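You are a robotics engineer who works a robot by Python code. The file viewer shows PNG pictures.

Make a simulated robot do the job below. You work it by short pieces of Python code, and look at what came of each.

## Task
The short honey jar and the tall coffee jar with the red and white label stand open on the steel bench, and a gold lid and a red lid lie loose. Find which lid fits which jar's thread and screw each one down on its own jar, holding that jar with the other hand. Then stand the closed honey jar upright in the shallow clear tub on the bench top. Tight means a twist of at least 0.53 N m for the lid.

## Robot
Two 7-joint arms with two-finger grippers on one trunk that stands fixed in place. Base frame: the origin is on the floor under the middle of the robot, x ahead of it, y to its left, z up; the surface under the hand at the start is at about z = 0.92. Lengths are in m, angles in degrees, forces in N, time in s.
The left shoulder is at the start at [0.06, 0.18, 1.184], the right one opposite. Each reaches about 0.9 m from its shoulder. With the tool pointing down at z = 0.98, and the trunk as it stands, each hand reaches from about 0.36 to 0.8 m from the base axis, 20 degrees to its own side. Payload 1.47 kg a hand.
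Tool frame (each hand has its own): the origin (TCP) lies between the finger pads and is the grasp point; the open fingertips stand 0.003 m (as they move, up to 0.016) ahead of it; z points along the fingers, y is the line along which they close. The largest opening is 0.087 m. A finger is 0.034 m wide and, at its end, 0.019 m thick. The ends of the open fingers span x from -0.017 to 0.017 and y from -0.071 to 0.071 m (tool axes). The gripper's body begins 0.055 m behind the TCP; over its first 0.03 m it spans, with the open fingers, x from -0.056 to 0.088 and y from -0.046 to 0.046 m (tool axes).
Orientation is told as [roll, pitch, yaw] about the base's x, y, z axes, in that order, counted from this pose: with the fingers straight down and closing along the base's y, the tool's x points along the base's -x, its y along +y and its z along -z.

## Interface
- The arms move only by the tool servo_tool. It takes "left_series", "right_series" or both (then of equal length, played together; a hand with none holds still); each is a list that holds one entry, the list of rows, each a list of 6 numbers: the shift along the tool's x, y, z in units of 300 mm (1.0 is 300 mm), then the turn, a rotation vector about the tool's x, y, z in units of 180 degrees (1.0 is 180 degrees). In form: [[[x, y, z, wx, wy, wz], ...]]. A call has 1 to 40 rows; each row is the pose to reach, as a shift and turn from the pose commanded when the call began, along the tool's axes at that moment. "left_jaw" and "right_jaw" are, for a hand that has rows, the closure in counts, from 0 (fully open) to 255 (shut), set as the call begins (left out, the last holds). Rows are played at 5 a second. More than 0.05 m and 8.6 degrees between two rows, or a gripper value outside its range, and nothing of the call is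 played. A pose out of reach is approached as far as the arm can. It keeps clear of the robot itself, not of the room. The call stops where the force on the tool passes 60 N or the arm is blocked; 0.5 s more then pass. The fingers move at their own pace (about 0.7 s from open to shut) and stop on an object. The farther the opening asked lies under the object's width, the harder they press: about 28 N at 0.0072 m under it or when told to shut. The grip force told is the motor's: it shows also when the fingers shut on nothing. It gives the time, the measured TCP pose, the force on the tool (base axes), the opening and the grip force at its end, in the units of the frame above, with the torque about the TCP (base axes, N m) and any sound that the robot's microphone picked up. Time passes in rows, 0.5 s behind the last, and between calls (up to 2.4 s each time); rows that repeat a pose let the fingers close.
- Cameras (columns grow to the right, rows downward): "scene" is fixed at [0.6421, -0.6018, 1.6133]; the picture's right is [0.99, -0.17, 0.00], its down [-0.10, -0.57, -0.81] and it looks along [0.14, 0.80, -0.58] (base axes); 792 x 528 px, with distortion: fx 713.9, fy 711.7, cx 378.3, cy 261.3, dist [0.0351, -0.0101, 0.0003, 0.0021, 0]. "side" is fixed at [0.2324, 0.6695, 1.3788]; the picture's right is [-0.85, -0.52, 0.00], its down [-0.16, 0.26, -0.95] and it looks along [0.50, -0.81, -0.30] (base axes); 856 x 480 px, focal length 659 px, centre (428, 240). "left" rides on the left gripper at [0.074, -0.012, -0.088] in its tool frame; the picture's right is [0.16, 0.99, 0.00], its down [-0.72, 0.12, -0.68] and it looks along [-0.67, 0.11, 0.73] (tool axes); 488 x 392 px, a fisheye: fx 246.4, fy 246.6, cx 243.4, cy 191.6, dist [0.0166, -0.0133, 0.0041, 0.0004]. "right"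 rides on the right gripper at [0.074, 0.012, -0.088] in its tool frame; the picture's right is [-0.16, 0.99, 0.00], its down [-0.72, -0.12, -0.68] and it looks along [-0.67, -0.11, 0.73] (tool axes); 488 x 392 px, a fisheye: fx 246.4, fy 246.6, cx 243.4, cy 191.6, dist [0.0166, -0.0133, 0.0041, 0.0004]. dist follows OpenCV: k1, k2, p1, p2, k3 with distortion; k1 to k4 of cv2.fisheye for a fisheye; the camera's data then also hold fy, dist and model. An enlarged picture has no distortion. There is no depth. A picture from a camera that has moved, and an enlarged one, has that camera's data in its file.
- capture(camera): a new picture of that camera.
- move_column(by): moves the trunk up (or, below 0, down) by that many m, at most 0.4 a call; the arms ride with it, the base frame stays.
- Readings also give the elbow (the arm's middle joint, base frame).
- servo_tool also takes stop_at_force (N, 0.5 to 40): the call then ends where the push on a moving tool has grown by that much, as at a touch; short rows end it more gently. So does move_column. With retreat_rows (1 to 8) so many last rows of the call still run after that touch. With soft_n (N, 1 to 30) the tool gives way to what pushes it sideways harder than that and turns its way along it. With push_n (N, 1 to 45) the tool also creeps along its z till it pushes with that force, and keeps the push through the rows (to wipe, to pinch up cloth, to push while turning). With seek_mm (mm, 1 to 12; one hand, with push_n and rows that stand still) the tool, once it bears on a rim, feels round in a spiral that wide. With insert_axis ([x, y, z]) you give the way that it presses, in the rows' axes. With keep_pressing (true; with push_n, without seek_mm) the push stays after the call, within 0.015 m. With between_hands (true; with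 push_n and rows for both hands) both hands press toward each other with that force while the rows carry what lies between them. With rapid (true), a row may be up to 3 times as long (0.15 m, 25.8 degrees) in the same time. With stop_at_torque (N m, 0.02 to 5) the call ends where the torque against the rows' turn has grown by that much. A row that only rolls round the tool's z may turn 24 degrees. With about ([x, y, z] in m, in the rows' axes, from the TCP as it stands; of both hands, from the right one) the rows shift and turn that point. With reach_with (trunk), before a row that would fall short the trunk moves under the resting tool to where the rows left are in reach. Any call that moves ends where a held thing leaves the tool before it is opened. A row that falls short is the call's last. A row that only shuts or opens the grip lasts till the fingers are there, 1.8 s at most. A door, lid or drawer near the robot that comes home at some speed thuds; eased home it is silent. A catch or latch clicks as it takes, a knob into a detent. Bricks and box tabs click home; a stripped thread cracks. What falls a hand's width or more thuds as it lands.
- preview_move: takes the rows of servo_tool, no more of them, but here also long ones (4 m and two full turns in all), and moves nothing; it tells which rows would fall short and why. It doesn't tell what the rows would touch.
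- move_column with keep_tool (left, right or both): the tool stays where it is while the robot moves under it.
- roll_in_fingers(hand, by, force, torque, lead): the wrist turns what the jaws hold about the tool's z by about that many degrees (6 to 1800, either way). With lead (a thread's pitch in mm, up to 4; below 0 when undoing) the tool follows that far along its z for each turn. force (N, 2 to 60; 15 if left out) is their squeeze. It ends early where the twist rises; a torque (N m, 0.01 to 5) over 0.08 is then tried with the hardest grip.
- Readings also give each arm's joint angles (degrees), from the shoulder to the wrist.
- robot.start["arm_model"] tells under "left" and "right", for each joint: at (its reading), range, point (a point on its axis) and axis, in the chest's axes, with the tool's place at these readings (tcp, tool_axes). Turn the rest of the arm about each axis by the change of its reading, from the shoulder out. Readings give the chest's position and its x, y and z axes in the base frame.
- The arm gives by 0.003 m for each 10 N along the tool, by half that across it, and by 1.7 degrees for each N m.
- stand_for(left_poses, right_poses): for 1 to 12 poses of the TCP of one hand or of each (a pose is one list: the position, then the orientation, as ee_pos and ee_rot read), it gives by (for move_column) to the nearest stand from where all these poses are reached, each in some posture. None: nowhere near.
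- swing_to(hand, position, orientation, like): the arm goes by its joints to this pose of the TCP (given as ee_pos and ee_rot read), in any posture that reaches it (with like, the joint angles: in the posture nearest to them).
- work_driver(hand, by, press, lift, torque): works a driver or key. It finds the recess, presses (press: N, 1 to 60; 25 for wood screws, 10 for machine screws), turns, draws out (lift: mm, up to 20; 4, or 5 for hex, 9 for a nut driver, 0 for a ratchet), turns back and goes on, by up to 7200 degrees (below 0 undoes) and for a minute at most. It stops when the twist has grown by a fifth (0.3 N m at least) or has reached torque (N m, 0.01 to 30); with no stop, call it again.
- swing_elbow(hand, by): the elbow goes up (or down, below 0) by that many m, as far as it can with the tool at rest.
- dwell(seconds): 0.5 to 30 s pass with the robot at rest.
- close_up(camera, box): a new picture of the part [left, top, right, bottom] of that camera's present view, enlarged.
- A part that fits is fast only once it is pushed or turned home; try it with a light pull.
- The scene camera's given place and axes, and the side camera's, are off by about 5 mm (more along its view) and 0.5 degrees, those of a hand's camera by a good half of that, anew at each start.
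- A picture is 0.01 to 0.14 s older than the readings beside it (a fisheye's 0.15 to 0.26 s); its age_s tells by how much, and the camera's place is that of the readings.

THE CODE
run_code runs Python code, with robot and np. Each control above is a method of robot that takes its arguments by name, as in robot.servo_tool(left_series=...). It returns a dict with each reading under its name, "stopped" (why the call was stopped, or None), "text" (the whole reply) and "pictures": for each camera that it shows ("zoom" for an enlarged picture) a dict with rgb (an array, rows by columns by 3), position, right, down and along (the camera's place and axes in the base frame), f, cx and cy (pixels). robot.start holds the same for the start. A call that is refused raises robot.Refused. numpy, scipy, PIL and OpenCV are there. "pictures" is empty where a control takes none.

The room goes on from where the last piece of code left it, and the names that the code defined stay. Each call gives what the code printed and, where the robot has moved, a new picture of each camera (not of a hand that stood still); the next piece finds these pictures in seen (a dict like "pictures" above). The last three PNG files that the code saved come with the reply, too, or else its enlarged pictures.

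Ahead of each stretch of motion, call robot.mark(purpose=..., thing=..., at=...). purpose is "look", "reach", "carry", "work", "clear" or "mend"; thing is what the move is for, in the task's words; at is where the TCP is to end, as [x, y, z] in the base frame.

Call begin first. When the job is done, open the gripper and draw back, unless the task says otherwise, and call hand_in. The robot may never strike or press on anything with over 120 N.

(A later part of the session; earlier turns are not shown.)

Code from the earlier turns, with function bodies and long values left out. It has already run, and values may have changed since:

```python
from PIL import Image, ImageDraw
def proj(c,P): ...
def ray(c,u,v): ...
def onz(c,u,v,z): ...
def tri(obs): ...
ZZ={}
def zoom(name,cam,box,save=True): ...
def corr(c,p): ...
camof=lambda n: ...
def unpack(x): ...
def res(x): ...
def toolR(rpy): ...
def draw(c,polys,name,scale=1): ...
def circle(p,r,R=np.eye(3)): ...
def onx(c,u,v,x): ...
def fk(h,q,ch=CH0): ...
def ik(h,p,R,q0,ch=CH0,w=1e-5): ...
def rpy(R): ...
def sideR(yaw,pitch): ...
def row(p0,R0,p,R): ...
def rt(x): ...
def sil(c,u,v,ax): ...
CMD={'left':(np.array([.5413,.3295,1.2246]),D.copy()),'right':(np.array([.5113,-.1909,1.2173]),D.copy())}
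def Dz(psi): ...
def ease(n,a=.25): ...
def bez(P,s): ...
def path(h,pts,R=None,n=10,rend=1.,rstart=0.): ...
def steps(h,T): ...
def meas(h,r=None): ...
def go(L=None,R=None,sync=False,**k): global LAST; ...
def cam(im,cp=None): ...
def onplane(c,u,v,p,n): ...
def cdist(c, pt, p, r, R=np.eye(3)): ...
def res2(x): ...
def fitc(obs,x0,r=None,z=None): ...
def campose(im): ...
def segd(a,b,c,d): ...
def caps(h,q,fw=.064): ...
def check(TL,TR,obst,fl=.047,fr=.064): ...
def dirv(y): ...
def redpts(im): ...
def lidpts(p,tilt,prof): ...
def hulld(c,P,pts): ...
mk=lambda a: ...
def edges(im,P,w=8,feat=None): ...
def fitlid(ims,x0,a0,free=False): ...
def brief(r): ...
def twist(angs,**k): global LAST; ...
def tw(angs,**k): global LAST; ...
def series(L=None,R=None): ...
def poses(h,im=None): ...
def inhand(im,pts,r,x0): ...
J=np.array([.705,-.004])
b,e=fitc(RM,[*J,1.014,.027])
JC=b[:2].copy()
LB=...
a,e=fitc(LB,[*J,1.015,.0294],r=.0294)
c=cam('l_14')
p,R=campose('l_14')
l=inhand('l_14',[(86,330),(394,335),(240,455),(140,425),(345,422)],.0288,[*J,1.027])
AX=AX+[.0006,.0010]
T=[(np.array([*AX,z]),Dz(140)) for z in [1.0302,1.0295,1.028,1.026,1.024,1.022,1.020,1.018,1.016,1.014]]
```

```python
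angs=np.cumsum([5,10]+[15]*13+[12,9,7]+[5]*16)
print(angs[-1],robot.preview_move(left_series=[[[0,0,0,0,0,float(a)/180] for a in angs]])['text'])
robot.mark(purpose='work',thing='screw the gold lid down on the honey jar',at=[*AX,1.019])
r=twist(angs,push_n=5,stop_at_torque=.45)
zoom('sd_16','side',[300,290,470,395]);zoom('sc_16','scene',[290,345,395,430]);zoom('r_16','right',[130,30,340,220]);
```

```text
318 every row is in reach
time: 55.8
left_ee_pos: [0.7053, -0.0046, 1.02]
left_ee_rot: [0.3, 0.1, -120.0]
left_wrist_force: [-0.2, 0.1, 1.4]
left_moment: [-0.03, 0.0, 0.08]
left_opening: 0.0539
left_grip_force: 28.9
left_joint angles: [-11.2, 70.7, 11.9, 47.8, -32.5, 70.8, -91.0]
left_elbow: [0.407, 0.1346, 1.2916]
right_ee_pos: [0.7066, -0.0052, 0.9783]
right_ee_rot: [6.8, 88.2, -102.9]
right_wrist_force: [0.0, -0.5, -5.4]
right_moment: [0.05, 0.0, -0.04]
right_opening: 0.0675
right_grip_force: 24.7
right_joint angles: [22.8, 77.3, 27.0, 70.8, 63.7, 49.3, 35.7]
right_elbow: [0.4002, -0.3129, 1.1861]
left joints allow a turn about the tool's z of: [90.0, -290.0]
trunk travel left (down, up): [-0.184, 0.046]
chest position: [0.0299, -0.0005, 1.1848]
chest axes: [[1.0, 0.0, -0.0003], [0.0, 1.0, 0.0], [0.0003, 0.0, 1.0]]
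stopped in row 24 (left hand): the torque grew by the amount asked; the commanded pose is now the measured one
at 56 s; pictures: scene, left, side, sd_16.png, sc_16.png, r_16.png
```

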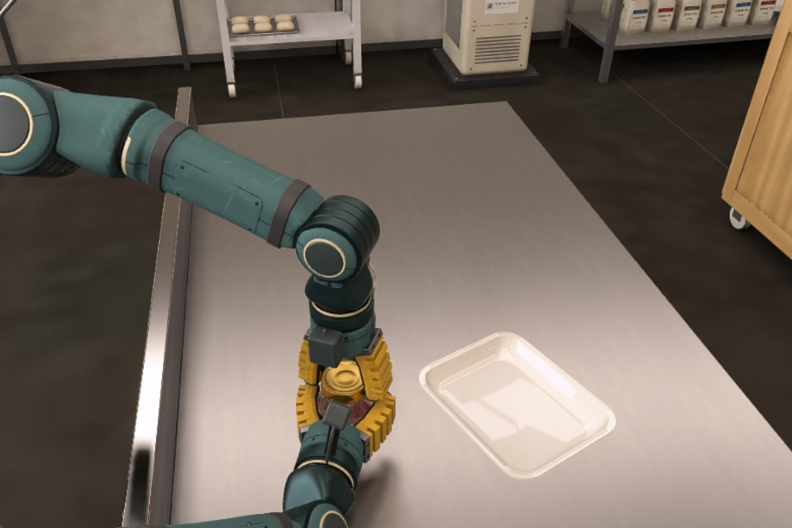

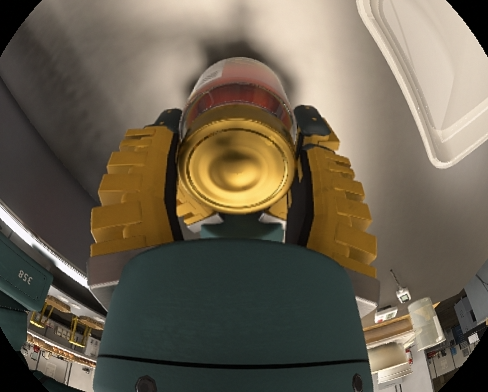

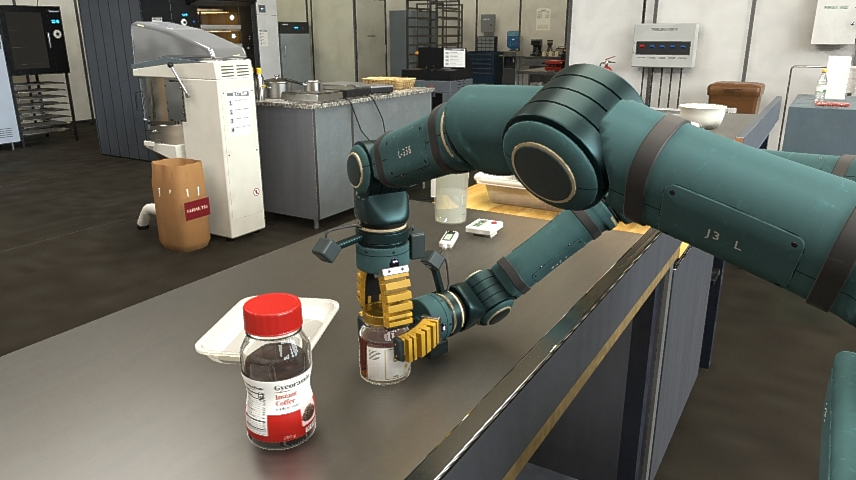

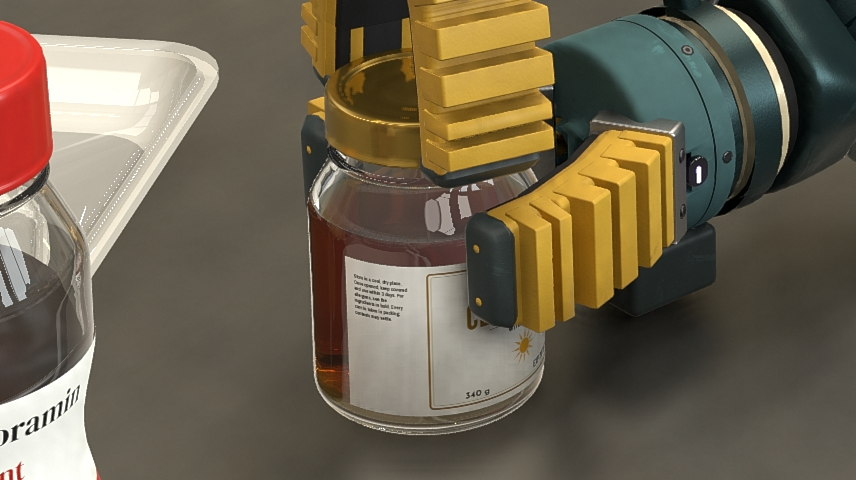

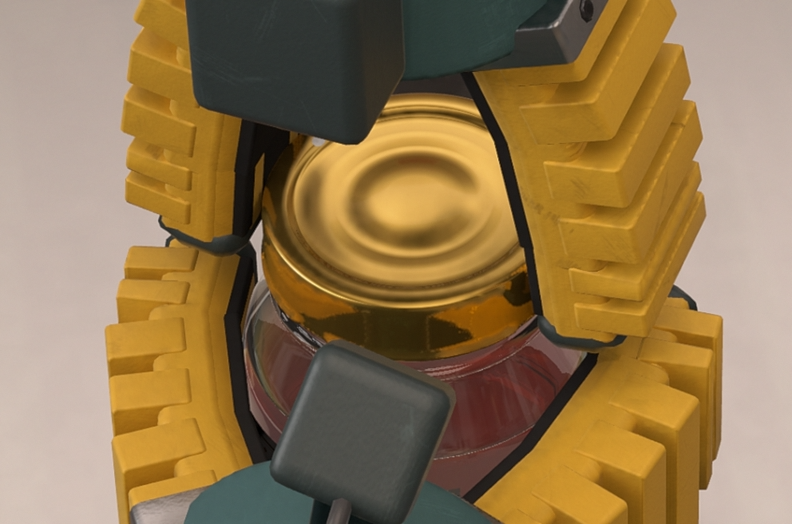

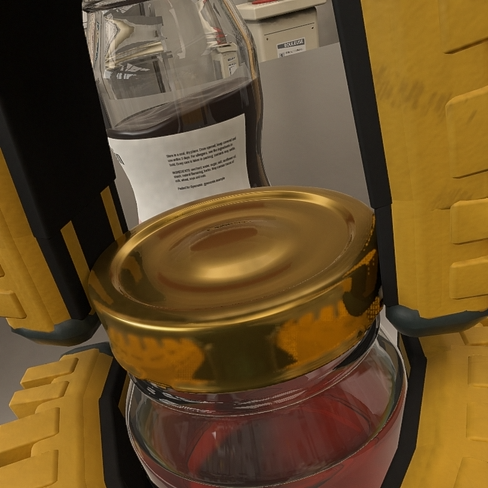

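```python
robot.mark(purpose='work',thing='tighten the gold lid on the honey jar',at=[*AX,1.02])
zoom('l_17a','left',[170,45,310,145])
r=tw([1.5,3,4.5,6,7.5,9],stop_at_torque=1.0);print(r['text'])
zoom('l_17b','left',[170,45,310,145]);zoom('sd_17','side',[300,290,470,395]);
```

```text
58.0 [0.7063, -0.0061, 1.0201] [0.2, 0.0, -127.9] F [0.0, -0.2, 0.9] M [0.02, 0.07, 0.62] [-0.03, -0.04, -0.6] 0.0534 0.0682 None []
time: 58.0
left_ee_pos: [0.7063, -0.0061, 1.0201]
left_ee_rot: [0.2, 0.0, -127.9]
left_wrist_force: [0.0, -0.2, 0.9]
left_moment: [0.02, 0.07, 0.62]
left_opening: 0.0534
left_grip_force: 28.9
left_joint angles: [-10.7, 70.9, 13.2, 47.5, -33.5, 71.1, -98.7]
left_elbow: [0.4053, 0.1374, 1.2923]
right_ee_pos: [0.7061, -0.0045, 0.9793]
right_ee_rot: [7.3, 88.1, -103.5]
right_wrist_force: [-1.0, -0.4, -3.4]
right_moment: [-0.03, -0.04, -0.6]
right_opening: 0.0682
right_grip_force: 24.1
right_joint angles: [23.1, 77.2, 27.6, 71.7, 64.6, 48.1, 34.6]
right_elbow: [0.4001, -0.315, 1.1878]
left joints allow a turn about the tool's z of: [80.0, -300.0]
trunk travel left (down, up): [-0.184, 0.046]
chest position: [0.0298, -0.0005, 1.1849]
chest axes: [[1.0, 0.0, -0.0002], [0.0, 1.0, 0.0], [0.0002, 0.0, 1.0]]
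at 58 s; pictures: scene, left, side, l_17a.png, l_17b.png, sd_17.png
```

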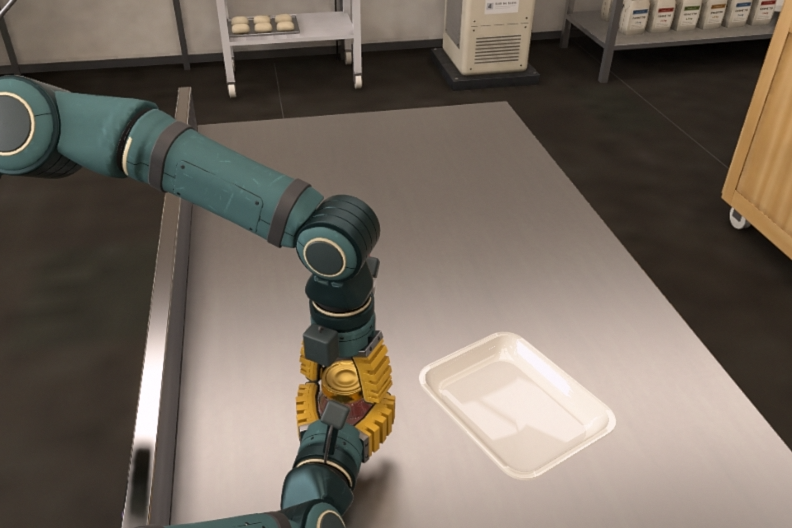

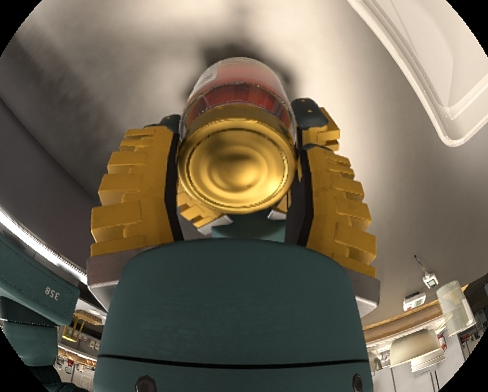

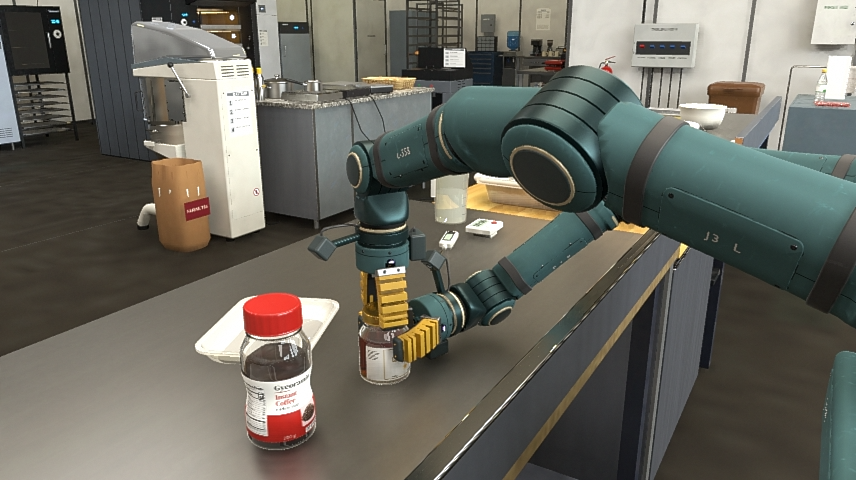

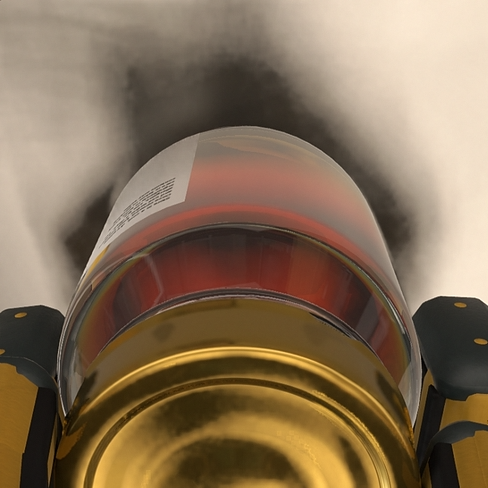

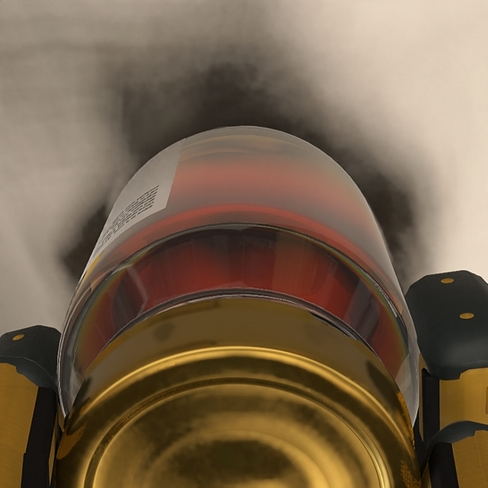

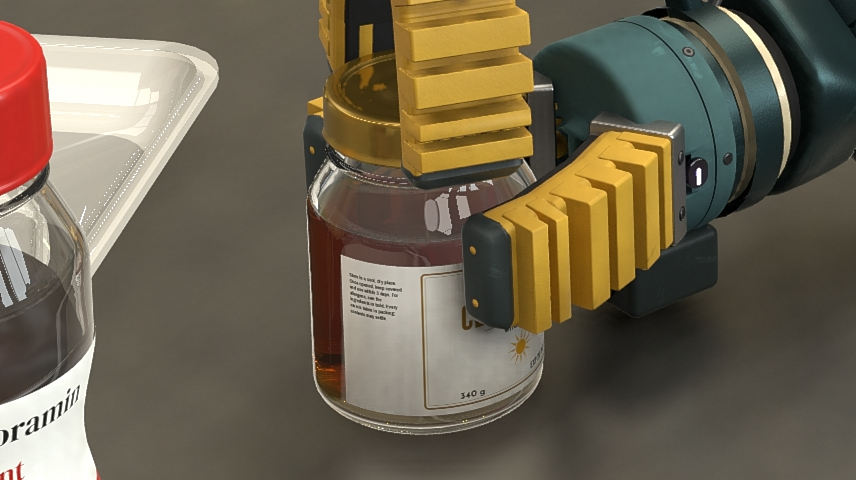

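```python
r=tw([1.5,3,4.5,6],stop_at_torque=.45);print(r['text'])
zoom('l_17c','left',[170,45,310,145]);zoom('r_17','right',[130,30,340,220]);
```

```text
59.3 [0.7068, -0.0061, 1.02] [0.3, 0.0, -135.2] F [0.6, 1.6, 0.4] M [-0.01, 0.03, 0.59] [0.05, 0.04, -0.55] 0.0534 0.068 None []
time: 59.3
left_ee_pos: [0.7068, -0.0061, 1.02]
left_ee_rot: [0.3, 0.0, -135.2]
left_wrist_force: [0.6, 1.6, 0.4]
left_moment: [-0.01, 0.03, 0.59]
left_opening: 0.0534
left_grip_force: 28.9
left_joint angles: [-10.4, 71.2, 14.2, 47.0, -34.6, 71.7, -105.7]
left_elbow: [0.4094, 0.1418, 1.2887]
right_ee_pos: [0.7067, -0.0055, 0.9774]
right_ee_rot: [3.4, 88.1, -107.2]
right_wrist_force: [0.2, -0.1, -3.7]
right_moment: [0.05, 0.04, -0.55]
right_opening: 0.068
right_grip_force: 25.2
right_joint angles: [23.2, 77.2, 27.5, 71.6, 64.5, 48.3, 34.8]
right_elbow: [0.4001, -0.315, 1.1878]
left joints allow a turn about the tool's z of: [70.0, -300.0]
trunk travel left (down, up): [-0.184, 0.046]
chest position: [0.0298, -0.0005, 1.1849]
chest axes: [[1.0, 0.0, -0.0002], [0.0, 1.0, 0.0], [0.0002, 0.0, 1.0]]
at 59 s; pictures: scene, right, left, side, l_17c.png, r_17.png
```

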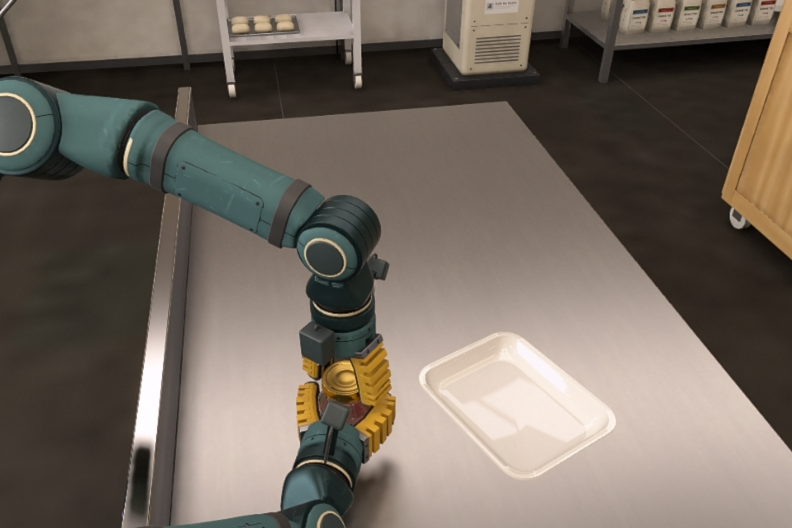

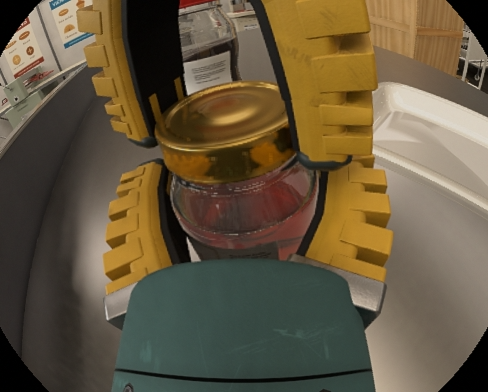

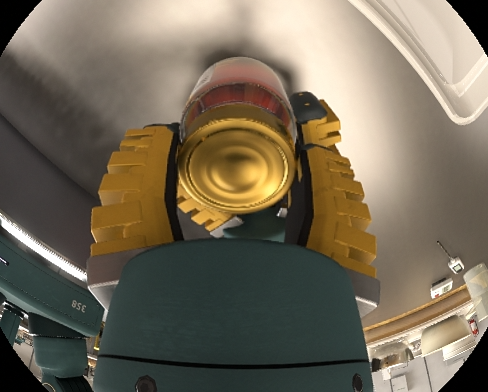

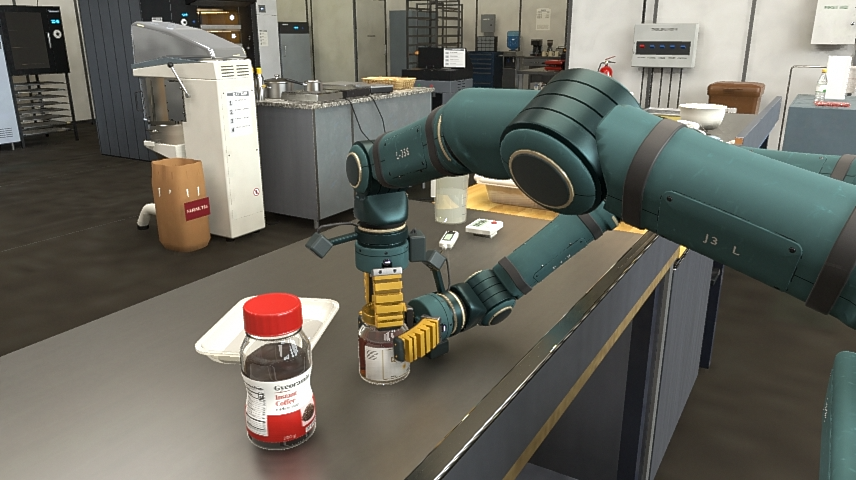

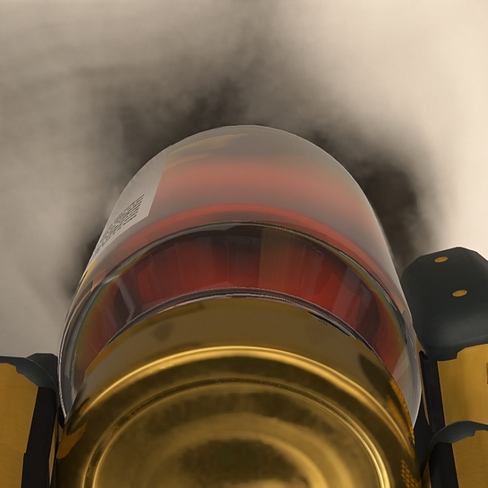

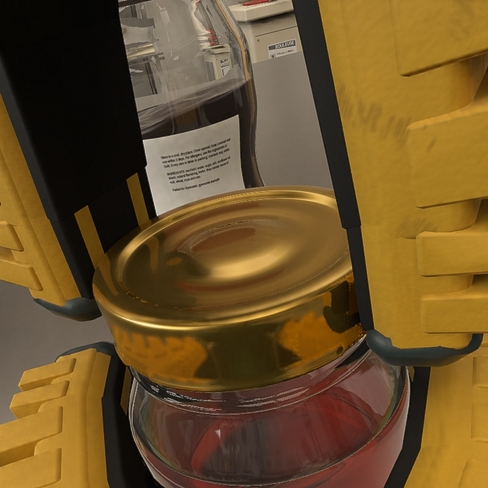

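```python
def up(n,box,k): 
    im=Image.fromarray(ZZ[n]['rgb']).crop(box);return np.array(im.resize((im.width*k,im.height*k),Image.LANCZOS))
Image.fromarray(np.vstack([up(n,(80,290,410,420),3) for n in('l_17a','l_17b','l_17c')])).save('cmpl.png')
Image.fromarray(np.vstack([up(n,(75,180,395,410),3) for n in('r_16','r_17')])).save('cmpr.png')
zoom('sd_18','side',[340,300,440,356]);
```

```text
at 59 s; pictures: cmpl.png, cmpr.png, sd_18.png
```

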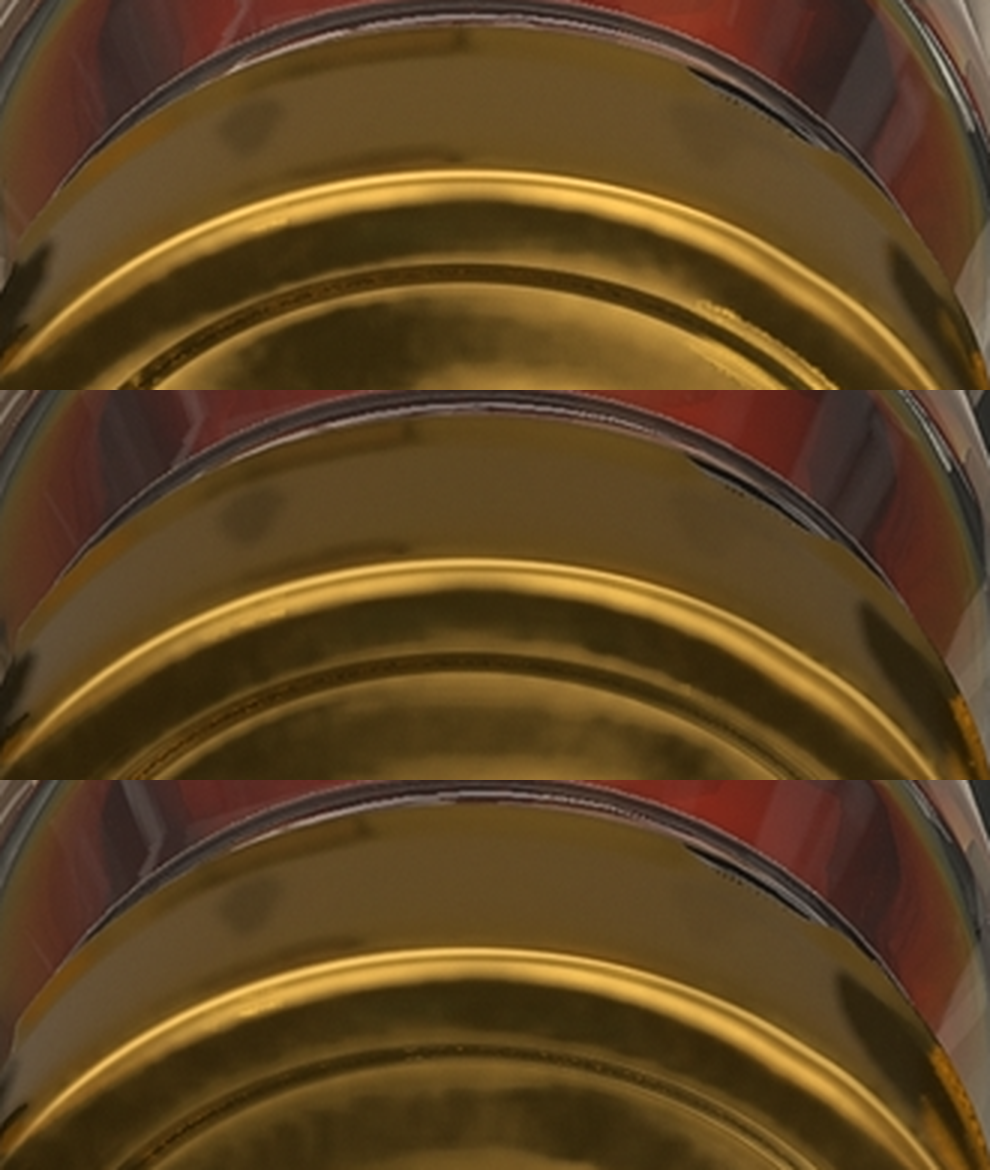

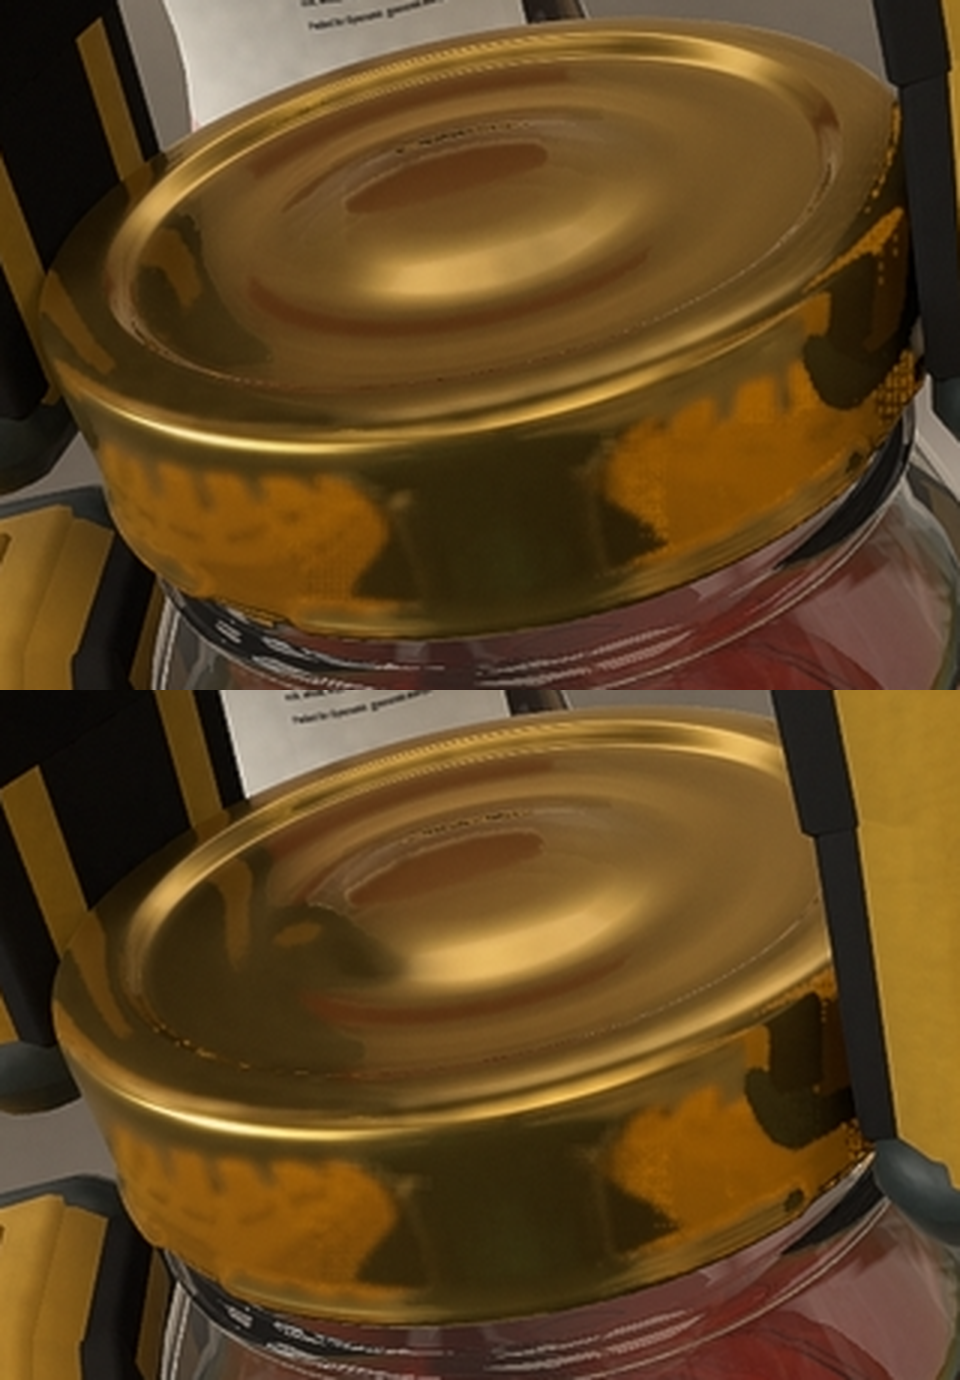

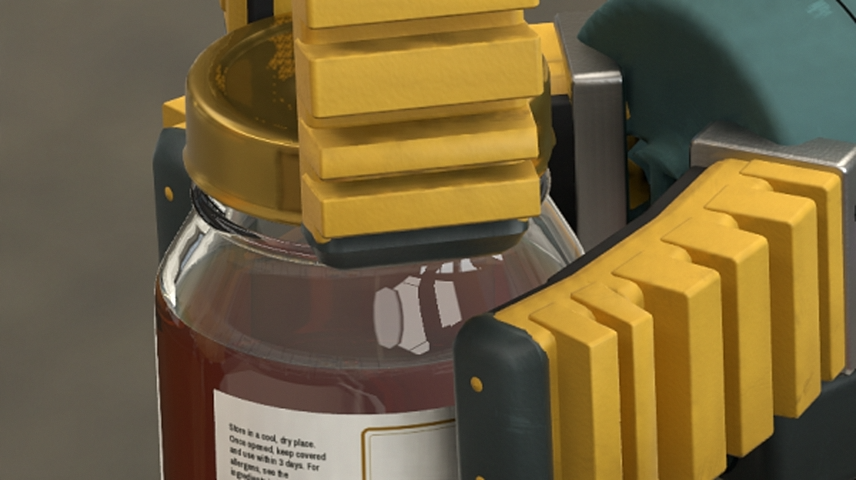

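```python
robot.mark(purpose='work',thing='tighten the gold lid on the honey jar',at=[*AX,1.016])
dz=.0042/.3
r=robot.servo_tool(left_series=[[[0]*6,[0]*6,[0,0,dz*.3,0,0,0],[0,0,dz,0,0,0]]],left_jaw=70);LAST=r;brief(r)
r=tw([0],left_jaw=255);brief(r)
zoom('r_19','right',[110,40,380,230]);zoom('sd_19','side',[340,300,440,356]);
```

```text
{'stopped': None, 'time': 60.8, 'left_ee_pos': [0.7066, -0.0051, 1.0154], 'left_ee_rot': [0.2, 0.0, -135.2], 'left_wrist_force': [1.0, 0.6, -0.2], 'left_moment': [-0.03, -0.02, 0.03], 'left_opening': 0.0642, 'left_grip_force': 3.5, 'right_ee_pos': [0.7053, -0.0044, 0.9773], 'right_ee_rot': [4.8, 88.1, -104.9], 'right_wrist_force': [-1.2, 0.4, -4.1], 'right_moment': [0.04, 0.0, 0.01], 'right_opening': 0.0677, 'right_grip_force': 24.9, "left joints allow a turn about the tool's z of": [70.0, -300.0]}
62.2 [0.7053, -0.0043, 1.0154] [0.2, -0.1, -135.1] F [-3.1, 0.8, -0.3] M [0.04, 0.13, 0.02] [-0.04, 0.05, 0.0] 0.0559 0.068 None []
{'stopped': None, 'time': 62.2, 'left_ee_pos': [0.7053, -0.0043, 1.0154], 'left_ee_rot': [0.2, -0.1, -135.1], 'left_wrist_force': [-3.1, 0.8, -0.3], 'left_mean force': [-1.18, 0.3, -0.06], 'left_moment': [0.04, 0.13, 0.02], 'left_opening': 0.0559, 'left_grip_force': 26.7, 'right_ee_pos': [0.7074, -0.0049, 0.9791], 'right_ee_rot': [3.3, 88.1, -106.5], 'right_wrist_force': [2.7, -1.0, -2.5], 'right_mean force': [1.12, -0.29, -3.3], 'right_moment': [-0.04, 0.05, 0.0], 'right_opening': 0.068, 'right_grip_force': 24.4, "left joints allow a turn about the tool's z of": [70.0, -300.0]}
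at 62 s; pictures: scene, left, side, r_19.png, sd_19.png
```

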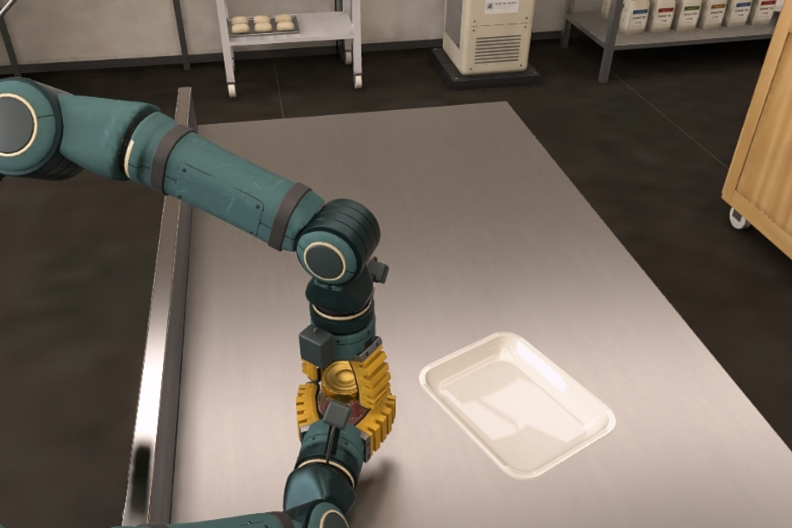

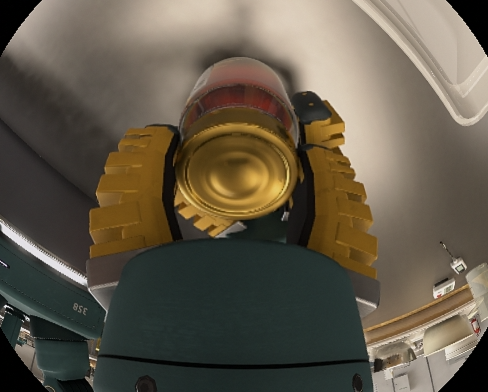

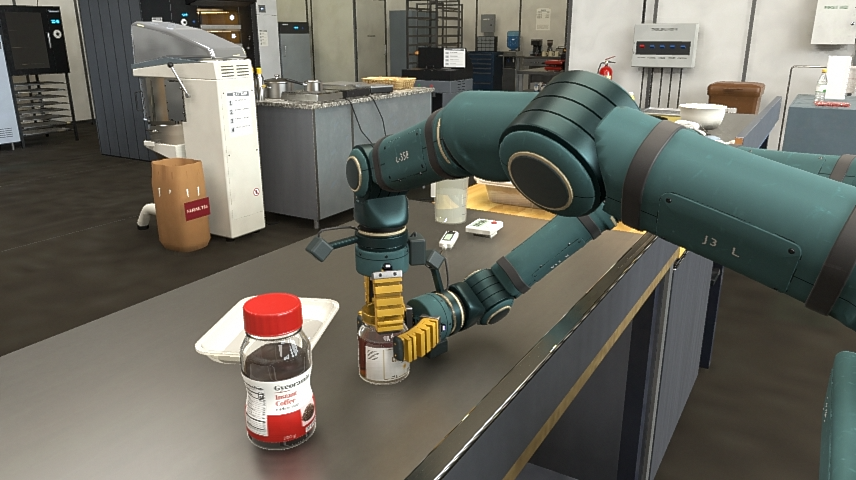

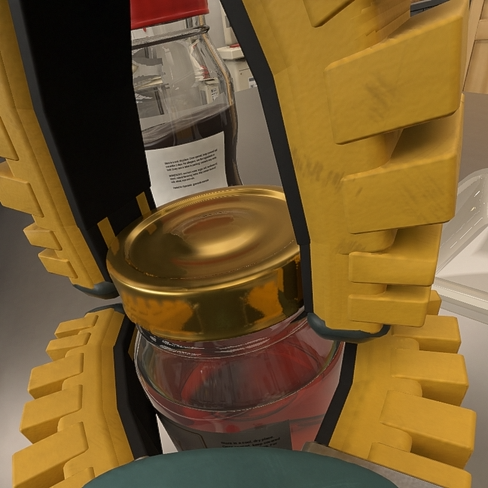

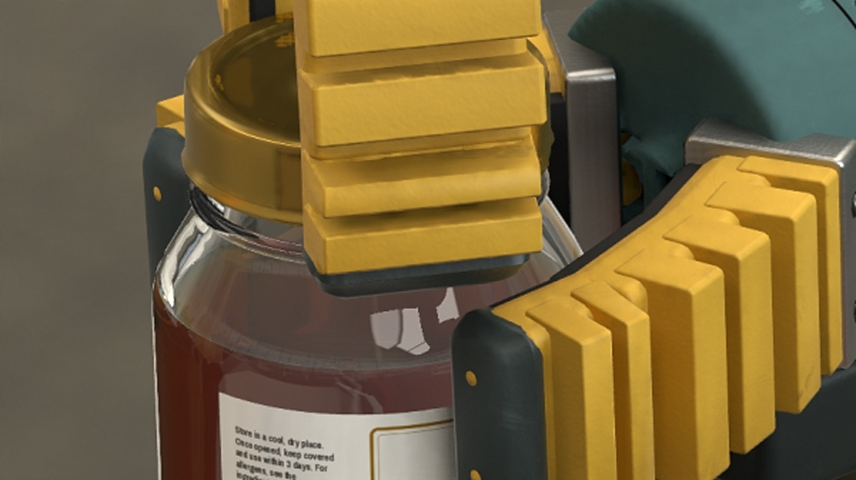

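```python
r=tw([2,4,6,7.5,9,10.5,12],stop_at_torque=.95);print(r['text'])
zoom('r_20','right',[110,40,380,230]);zoom('sd_20','side',[300,290,470,395]);
```

```text
64.6 [0.7071, -0.0043, 1.0163] [-0.1, 0.4, -146.4] F [3.3, 4.6, 0.8] M [0.15, -0.01, 0.29] [-0.07, 0.02, -0.26] 0.0559 0.0627 None []
time: 64.6
left_ee_pos: [0.7071, -0.0043, 1.0163]
left_ee_rot: [-0.1, 0.4, -146.4]
left_wrist_force: [3.3, 4.6, 0.8]
left_moment: [0.15, -0.01, 0.29]
left_opening: 0.0559
left_grip_force: 27.3
left_joint angles: [-9.7, 71.5, 15.5, 47.4, -36.5, 71.5, -116.2]
left_elbow: [0.4103, 0.1394, 1.2857]
right_ee_pos: [0.7056, -0.0076, 0.9791]
right_ee_rot: [6.5, 88.0, -103.7]
right_wrist_force: [-2.8, -4.9, -0.5]
right_moment: [-0.07, 0.02, -0.26]
right_opening: 0.0627
right_grip_force: 27.2
right_joint angles: [23.1, 77.0, 27.2, 71.4, 64.0, 48.9, 35.3]
right_elbow: [0.3989, -0.3128, 1.1874]
left joints allow a turn about the tool's z of: [60.0, -310.0]
trunk travel left (down, up): [-0.184, 0.046]
chest position: [0.0297, -0.0004, 1.1849]
chest axes: [[1.0, 0.0, -0.0001], [0.0, 1.0, -0.0001], [0.0001, 0.0001, 1.0]]
at 65 s; pictures: scene, right, left, side, r_20.png, sd_20.png
```

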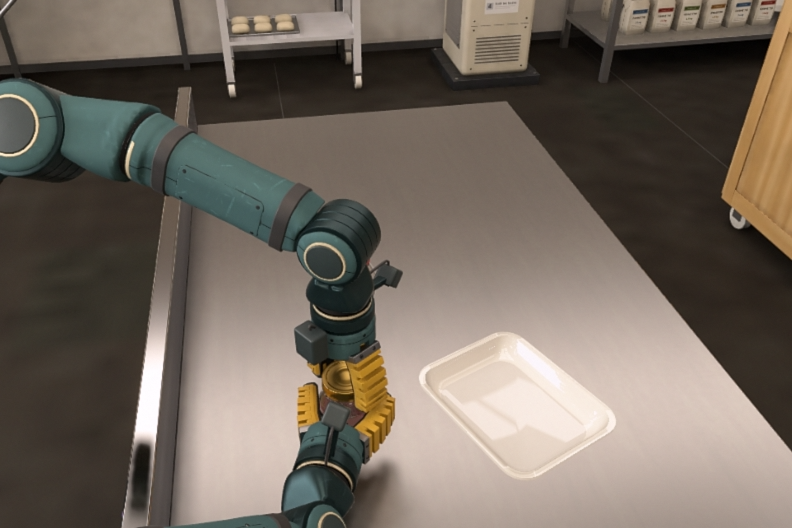

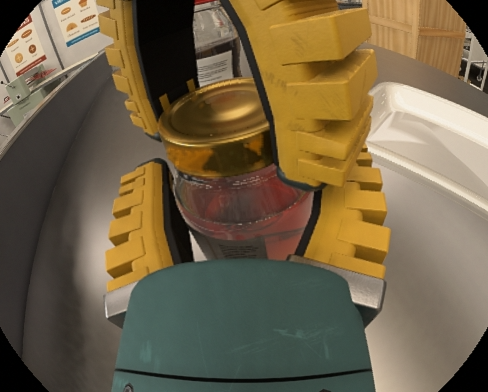

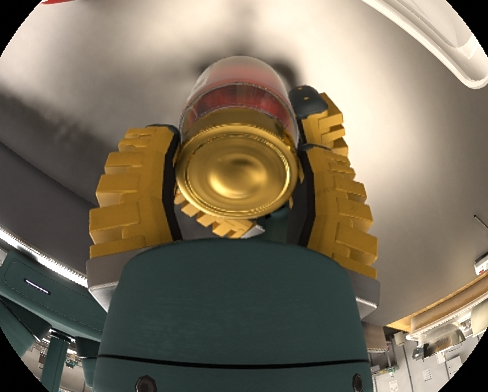

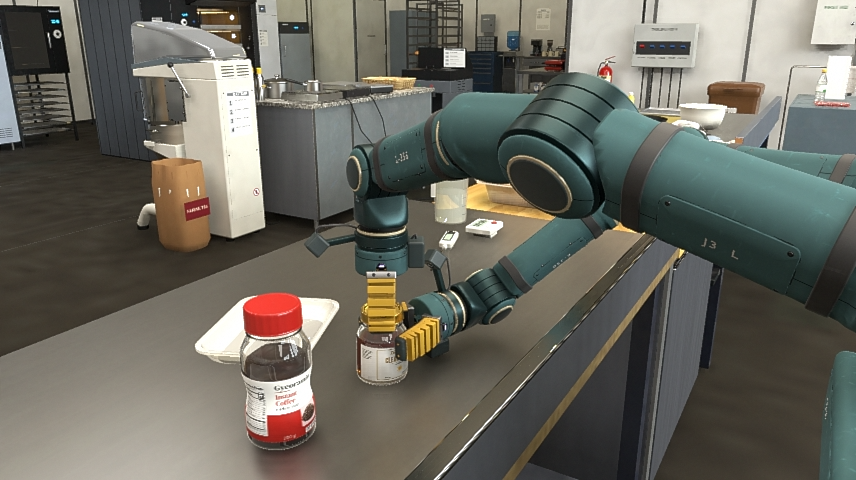

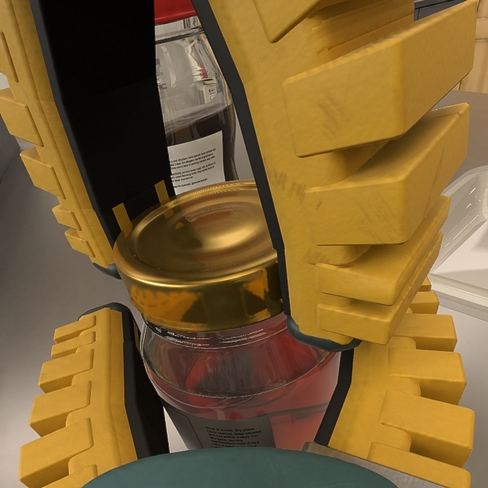

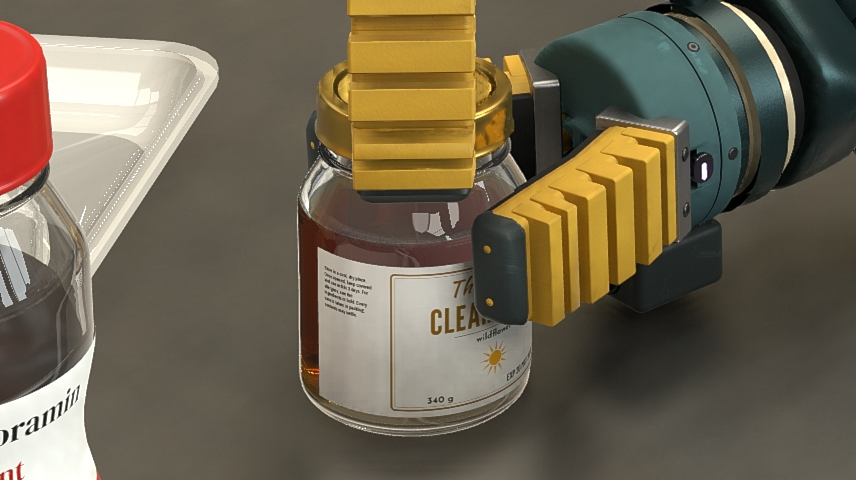

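```python
p,R=CMD['right'];p2=p+np.r_[.0075*dirv(71),0]
robot.mark(purpose='mend',thing='honey jar',at=list(p2))
r=go(R=[(p,R),(p,R),(p,R),(p+.35*(p2-p),R),(p+.8*(p2-p),R),(p2,R)],right_jaw=15)
r=go(R=[CMD['right']],right_jaw=255)
zoom('r_21','right',[110,40,380,270]);zoom('sd_21','side',[300,290,470,395]);zoom('sc_21','scene',[280,345,415,455]);
```

```text
cmd right [0.7085 0.0004 0.979 ] [   0.   88. -109.]
time: 67.6
left_ee_pos: [0.7049, -0.0057, 1.0156]
left_ee_rot: [0.1, 0.0, -147.1]
left_wrist_force: [0.4, -0.2, -0.5]
left_moment: [-0.04, 0.02, -0.01]
left_opening: 0.0559
left_grip_force: 26.8
left_joint angles: [-9.7, 71.6, 15.8, 47.4, -36.3, 71.7, -116.7]
left_elbow: [0.4103, 0.1394, 1.2857]
right_ee_pos: [0.709, 0.0023, 0.9786]
right_ee_rot: [5.1, 88.2, -104.5]
right_wrist_force: [0.5, -0.3, -0.8]
right_moment: [-0.01, 0.04, 0.01]
right_opening: 0.0827
right_grip_force: 0.6
right_joint angles: [21.9, 77.9, 27.1, 69.7, 63.7, 49.2, 36.2]
right_elbow: [0.4044, -0.3075, 1.1827]
right joints allow a turn about the tool's z of: [140.0, -270.0]
trunk travel left (down, up): [-0.184, 0.046]
chest position: [0.0297, -0.0005, 1.1849]
chest axes: [[1.0, 0.0, -0.0001], [0.0, 1.0, 0.0], [0.0001, 0.0, 1.0]]
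cmd right [0.7085 0.0004 0.979 ] [   0.   88. -109.]
time: 68.8
left_ee_pos: [0.7047, -0.0061, 1.0155]
left_ee_rot: [0.1, -0.1, -147.2]
left_wrist_force: [-0.6, -1.6, 0.5]
left_mean force: [0.28, -0.85, 0.11]
left_moment: [-0.03, 0.03, 0.0]
left_opening: 0.0559
left_grip_force: 26.6
left_joint angles: [-9.7, 71.6, 15.8, 47.4, -36.3, 71.7, -116.8]
left_elbow: [0.4095, 0.1418, 1.2866]
right_ee_pos: [0.709, 0.0036, 0.9788]
right_ee_rot: [3.5, 88.2, -106.0]
right_wrist_force: [1.3, 2.7, -0.8]
right_mean force: [0.09, 1.1, 0.17]
right_moment: [0.01, 0.04, 0.01]
right_opening: 0.0714
right_grip_force: 22.6
right_joint angles: [21.8, 78.0, 27.1, 69.6, 63.6, 49.2, 36.4]
right_elbow: [0.4054, -0.3069, 1.1824]
right joints allow a turn about the tool's z of: [140.0, -270.0]
trunk travel left (down, up): [-0.184, 0.046]
chest position: [0.0297, -0.0005, 1.1849]
chest axes: [[1.0, 0.0, -0.0001], [0.0, 1.0, 0.0], [0.0001, 0.0, 1.0]]
at 69 s; pictures: scene, right, side, r_21.png, sd_21.png, sc_21.png
```

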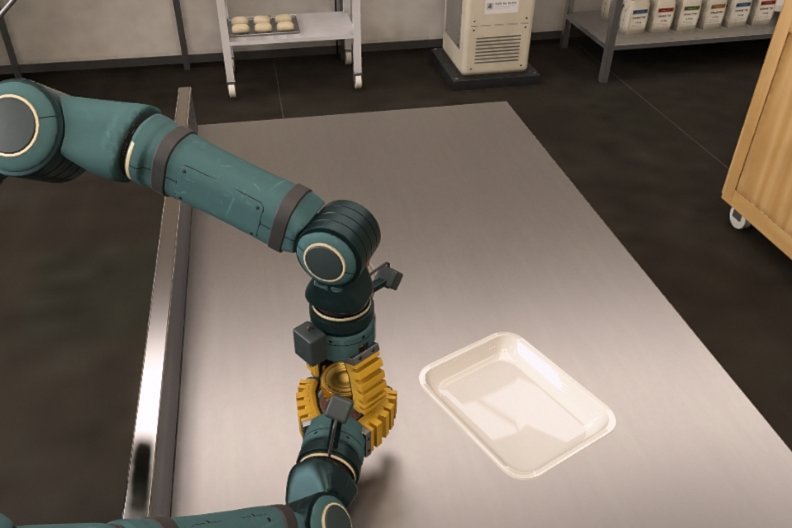

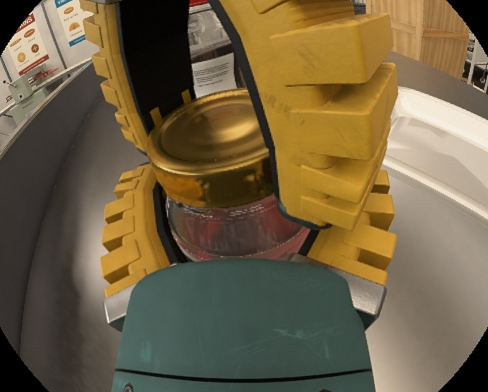

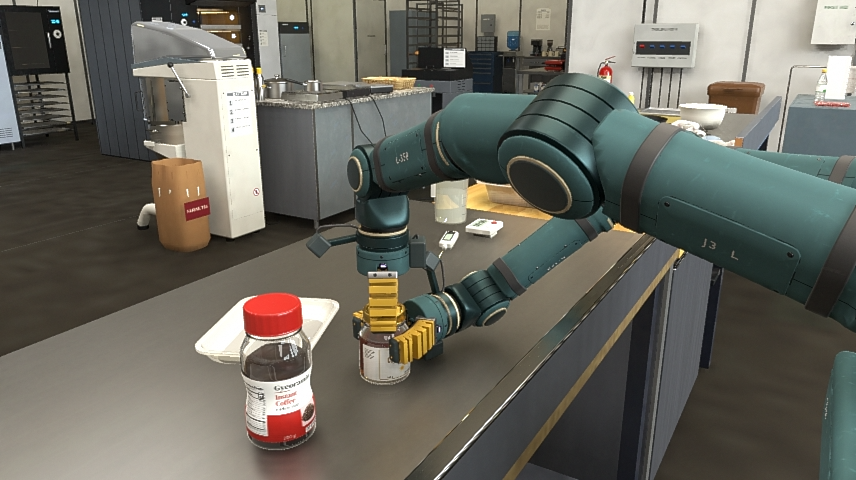

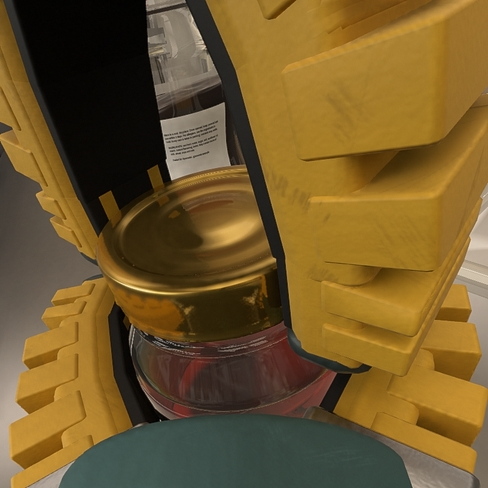

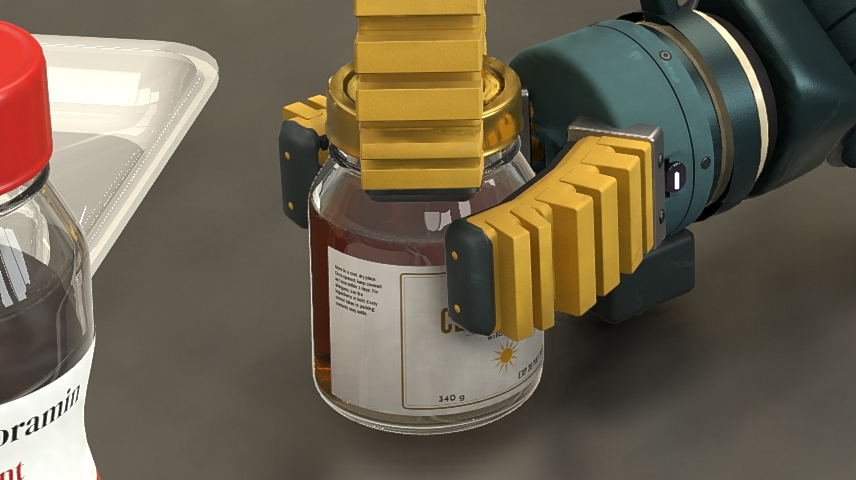

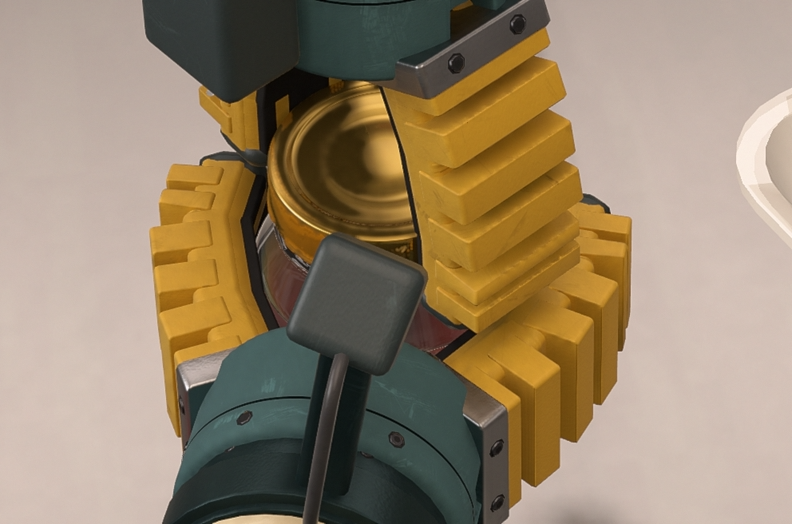

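```python
robot.mark(purpose='work',thing='tighten the gold lid on the honey jar',at=[*AX,1.016])
r=tw([1.5,3,4.2,5.2,6.2,7],stop_at_torque=.85);print(r['text'])
zoom('sd_22','side',[300,290,470,395]);zoom('sc_22','scene',[280,345,415,455]);
```

```text
71.5 [0.706, -0.0041, 1.015] [0.3, 0.2, -152.7] F [4.8, -1.5, 0.7] M [-0.08, 0.02, 0.7] [-0.06, -0.07, -0.68] 0.0554 0.0705 None []
time: 71.5
left_ee_pos: [0.706, -0.0041, 1.015]
left_ee_rot: [0.3, 0.2, -152.7]
left_wrist_force: [4.8, -1.5, 0.7]
left_moment: [-0.08, 0.02, 0.7]
left_opening: 0.0554
left_grip_force: 25.7
left_joint angles: [-9.3, 71.5, 16.5, 47.7, -37.2, 71.5, -122.1]
left_elbow: [0.4101, 0.1449, 1.2848]
right_ee_pos: [0.7082, 0.0028, 0.9788]
right_ee_rot: [8.6, 88.1, -102.0]
right_wrist_force: [-3.6, 1.1, 1.7]
right_moment: [-0.06, -0.07, -0.68]
right_opening: 0.0705
right_grip_force: 22.0
right_joint angles: [22.4, 77.7, 27.7, 70.9, 64.7, 47.8, 34.8]
right_elbow: [0.4005, -0.3106, 1.1855]
left joints allow a turn about the tool's z of: [50.0, -320.0]
trunk travel left (down, up): [-0.184, 0.046]
chest position: [0.0297, -0.0005, 1.1849]
chest axes: [[1.0, 0.0, -0.0001], [0.0, 1.0, 0.0], [0.0001, 0.0, 1.0]]
at 72 s; pictures: scene, right, left, side, sd_22.png, sc_22.png
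```

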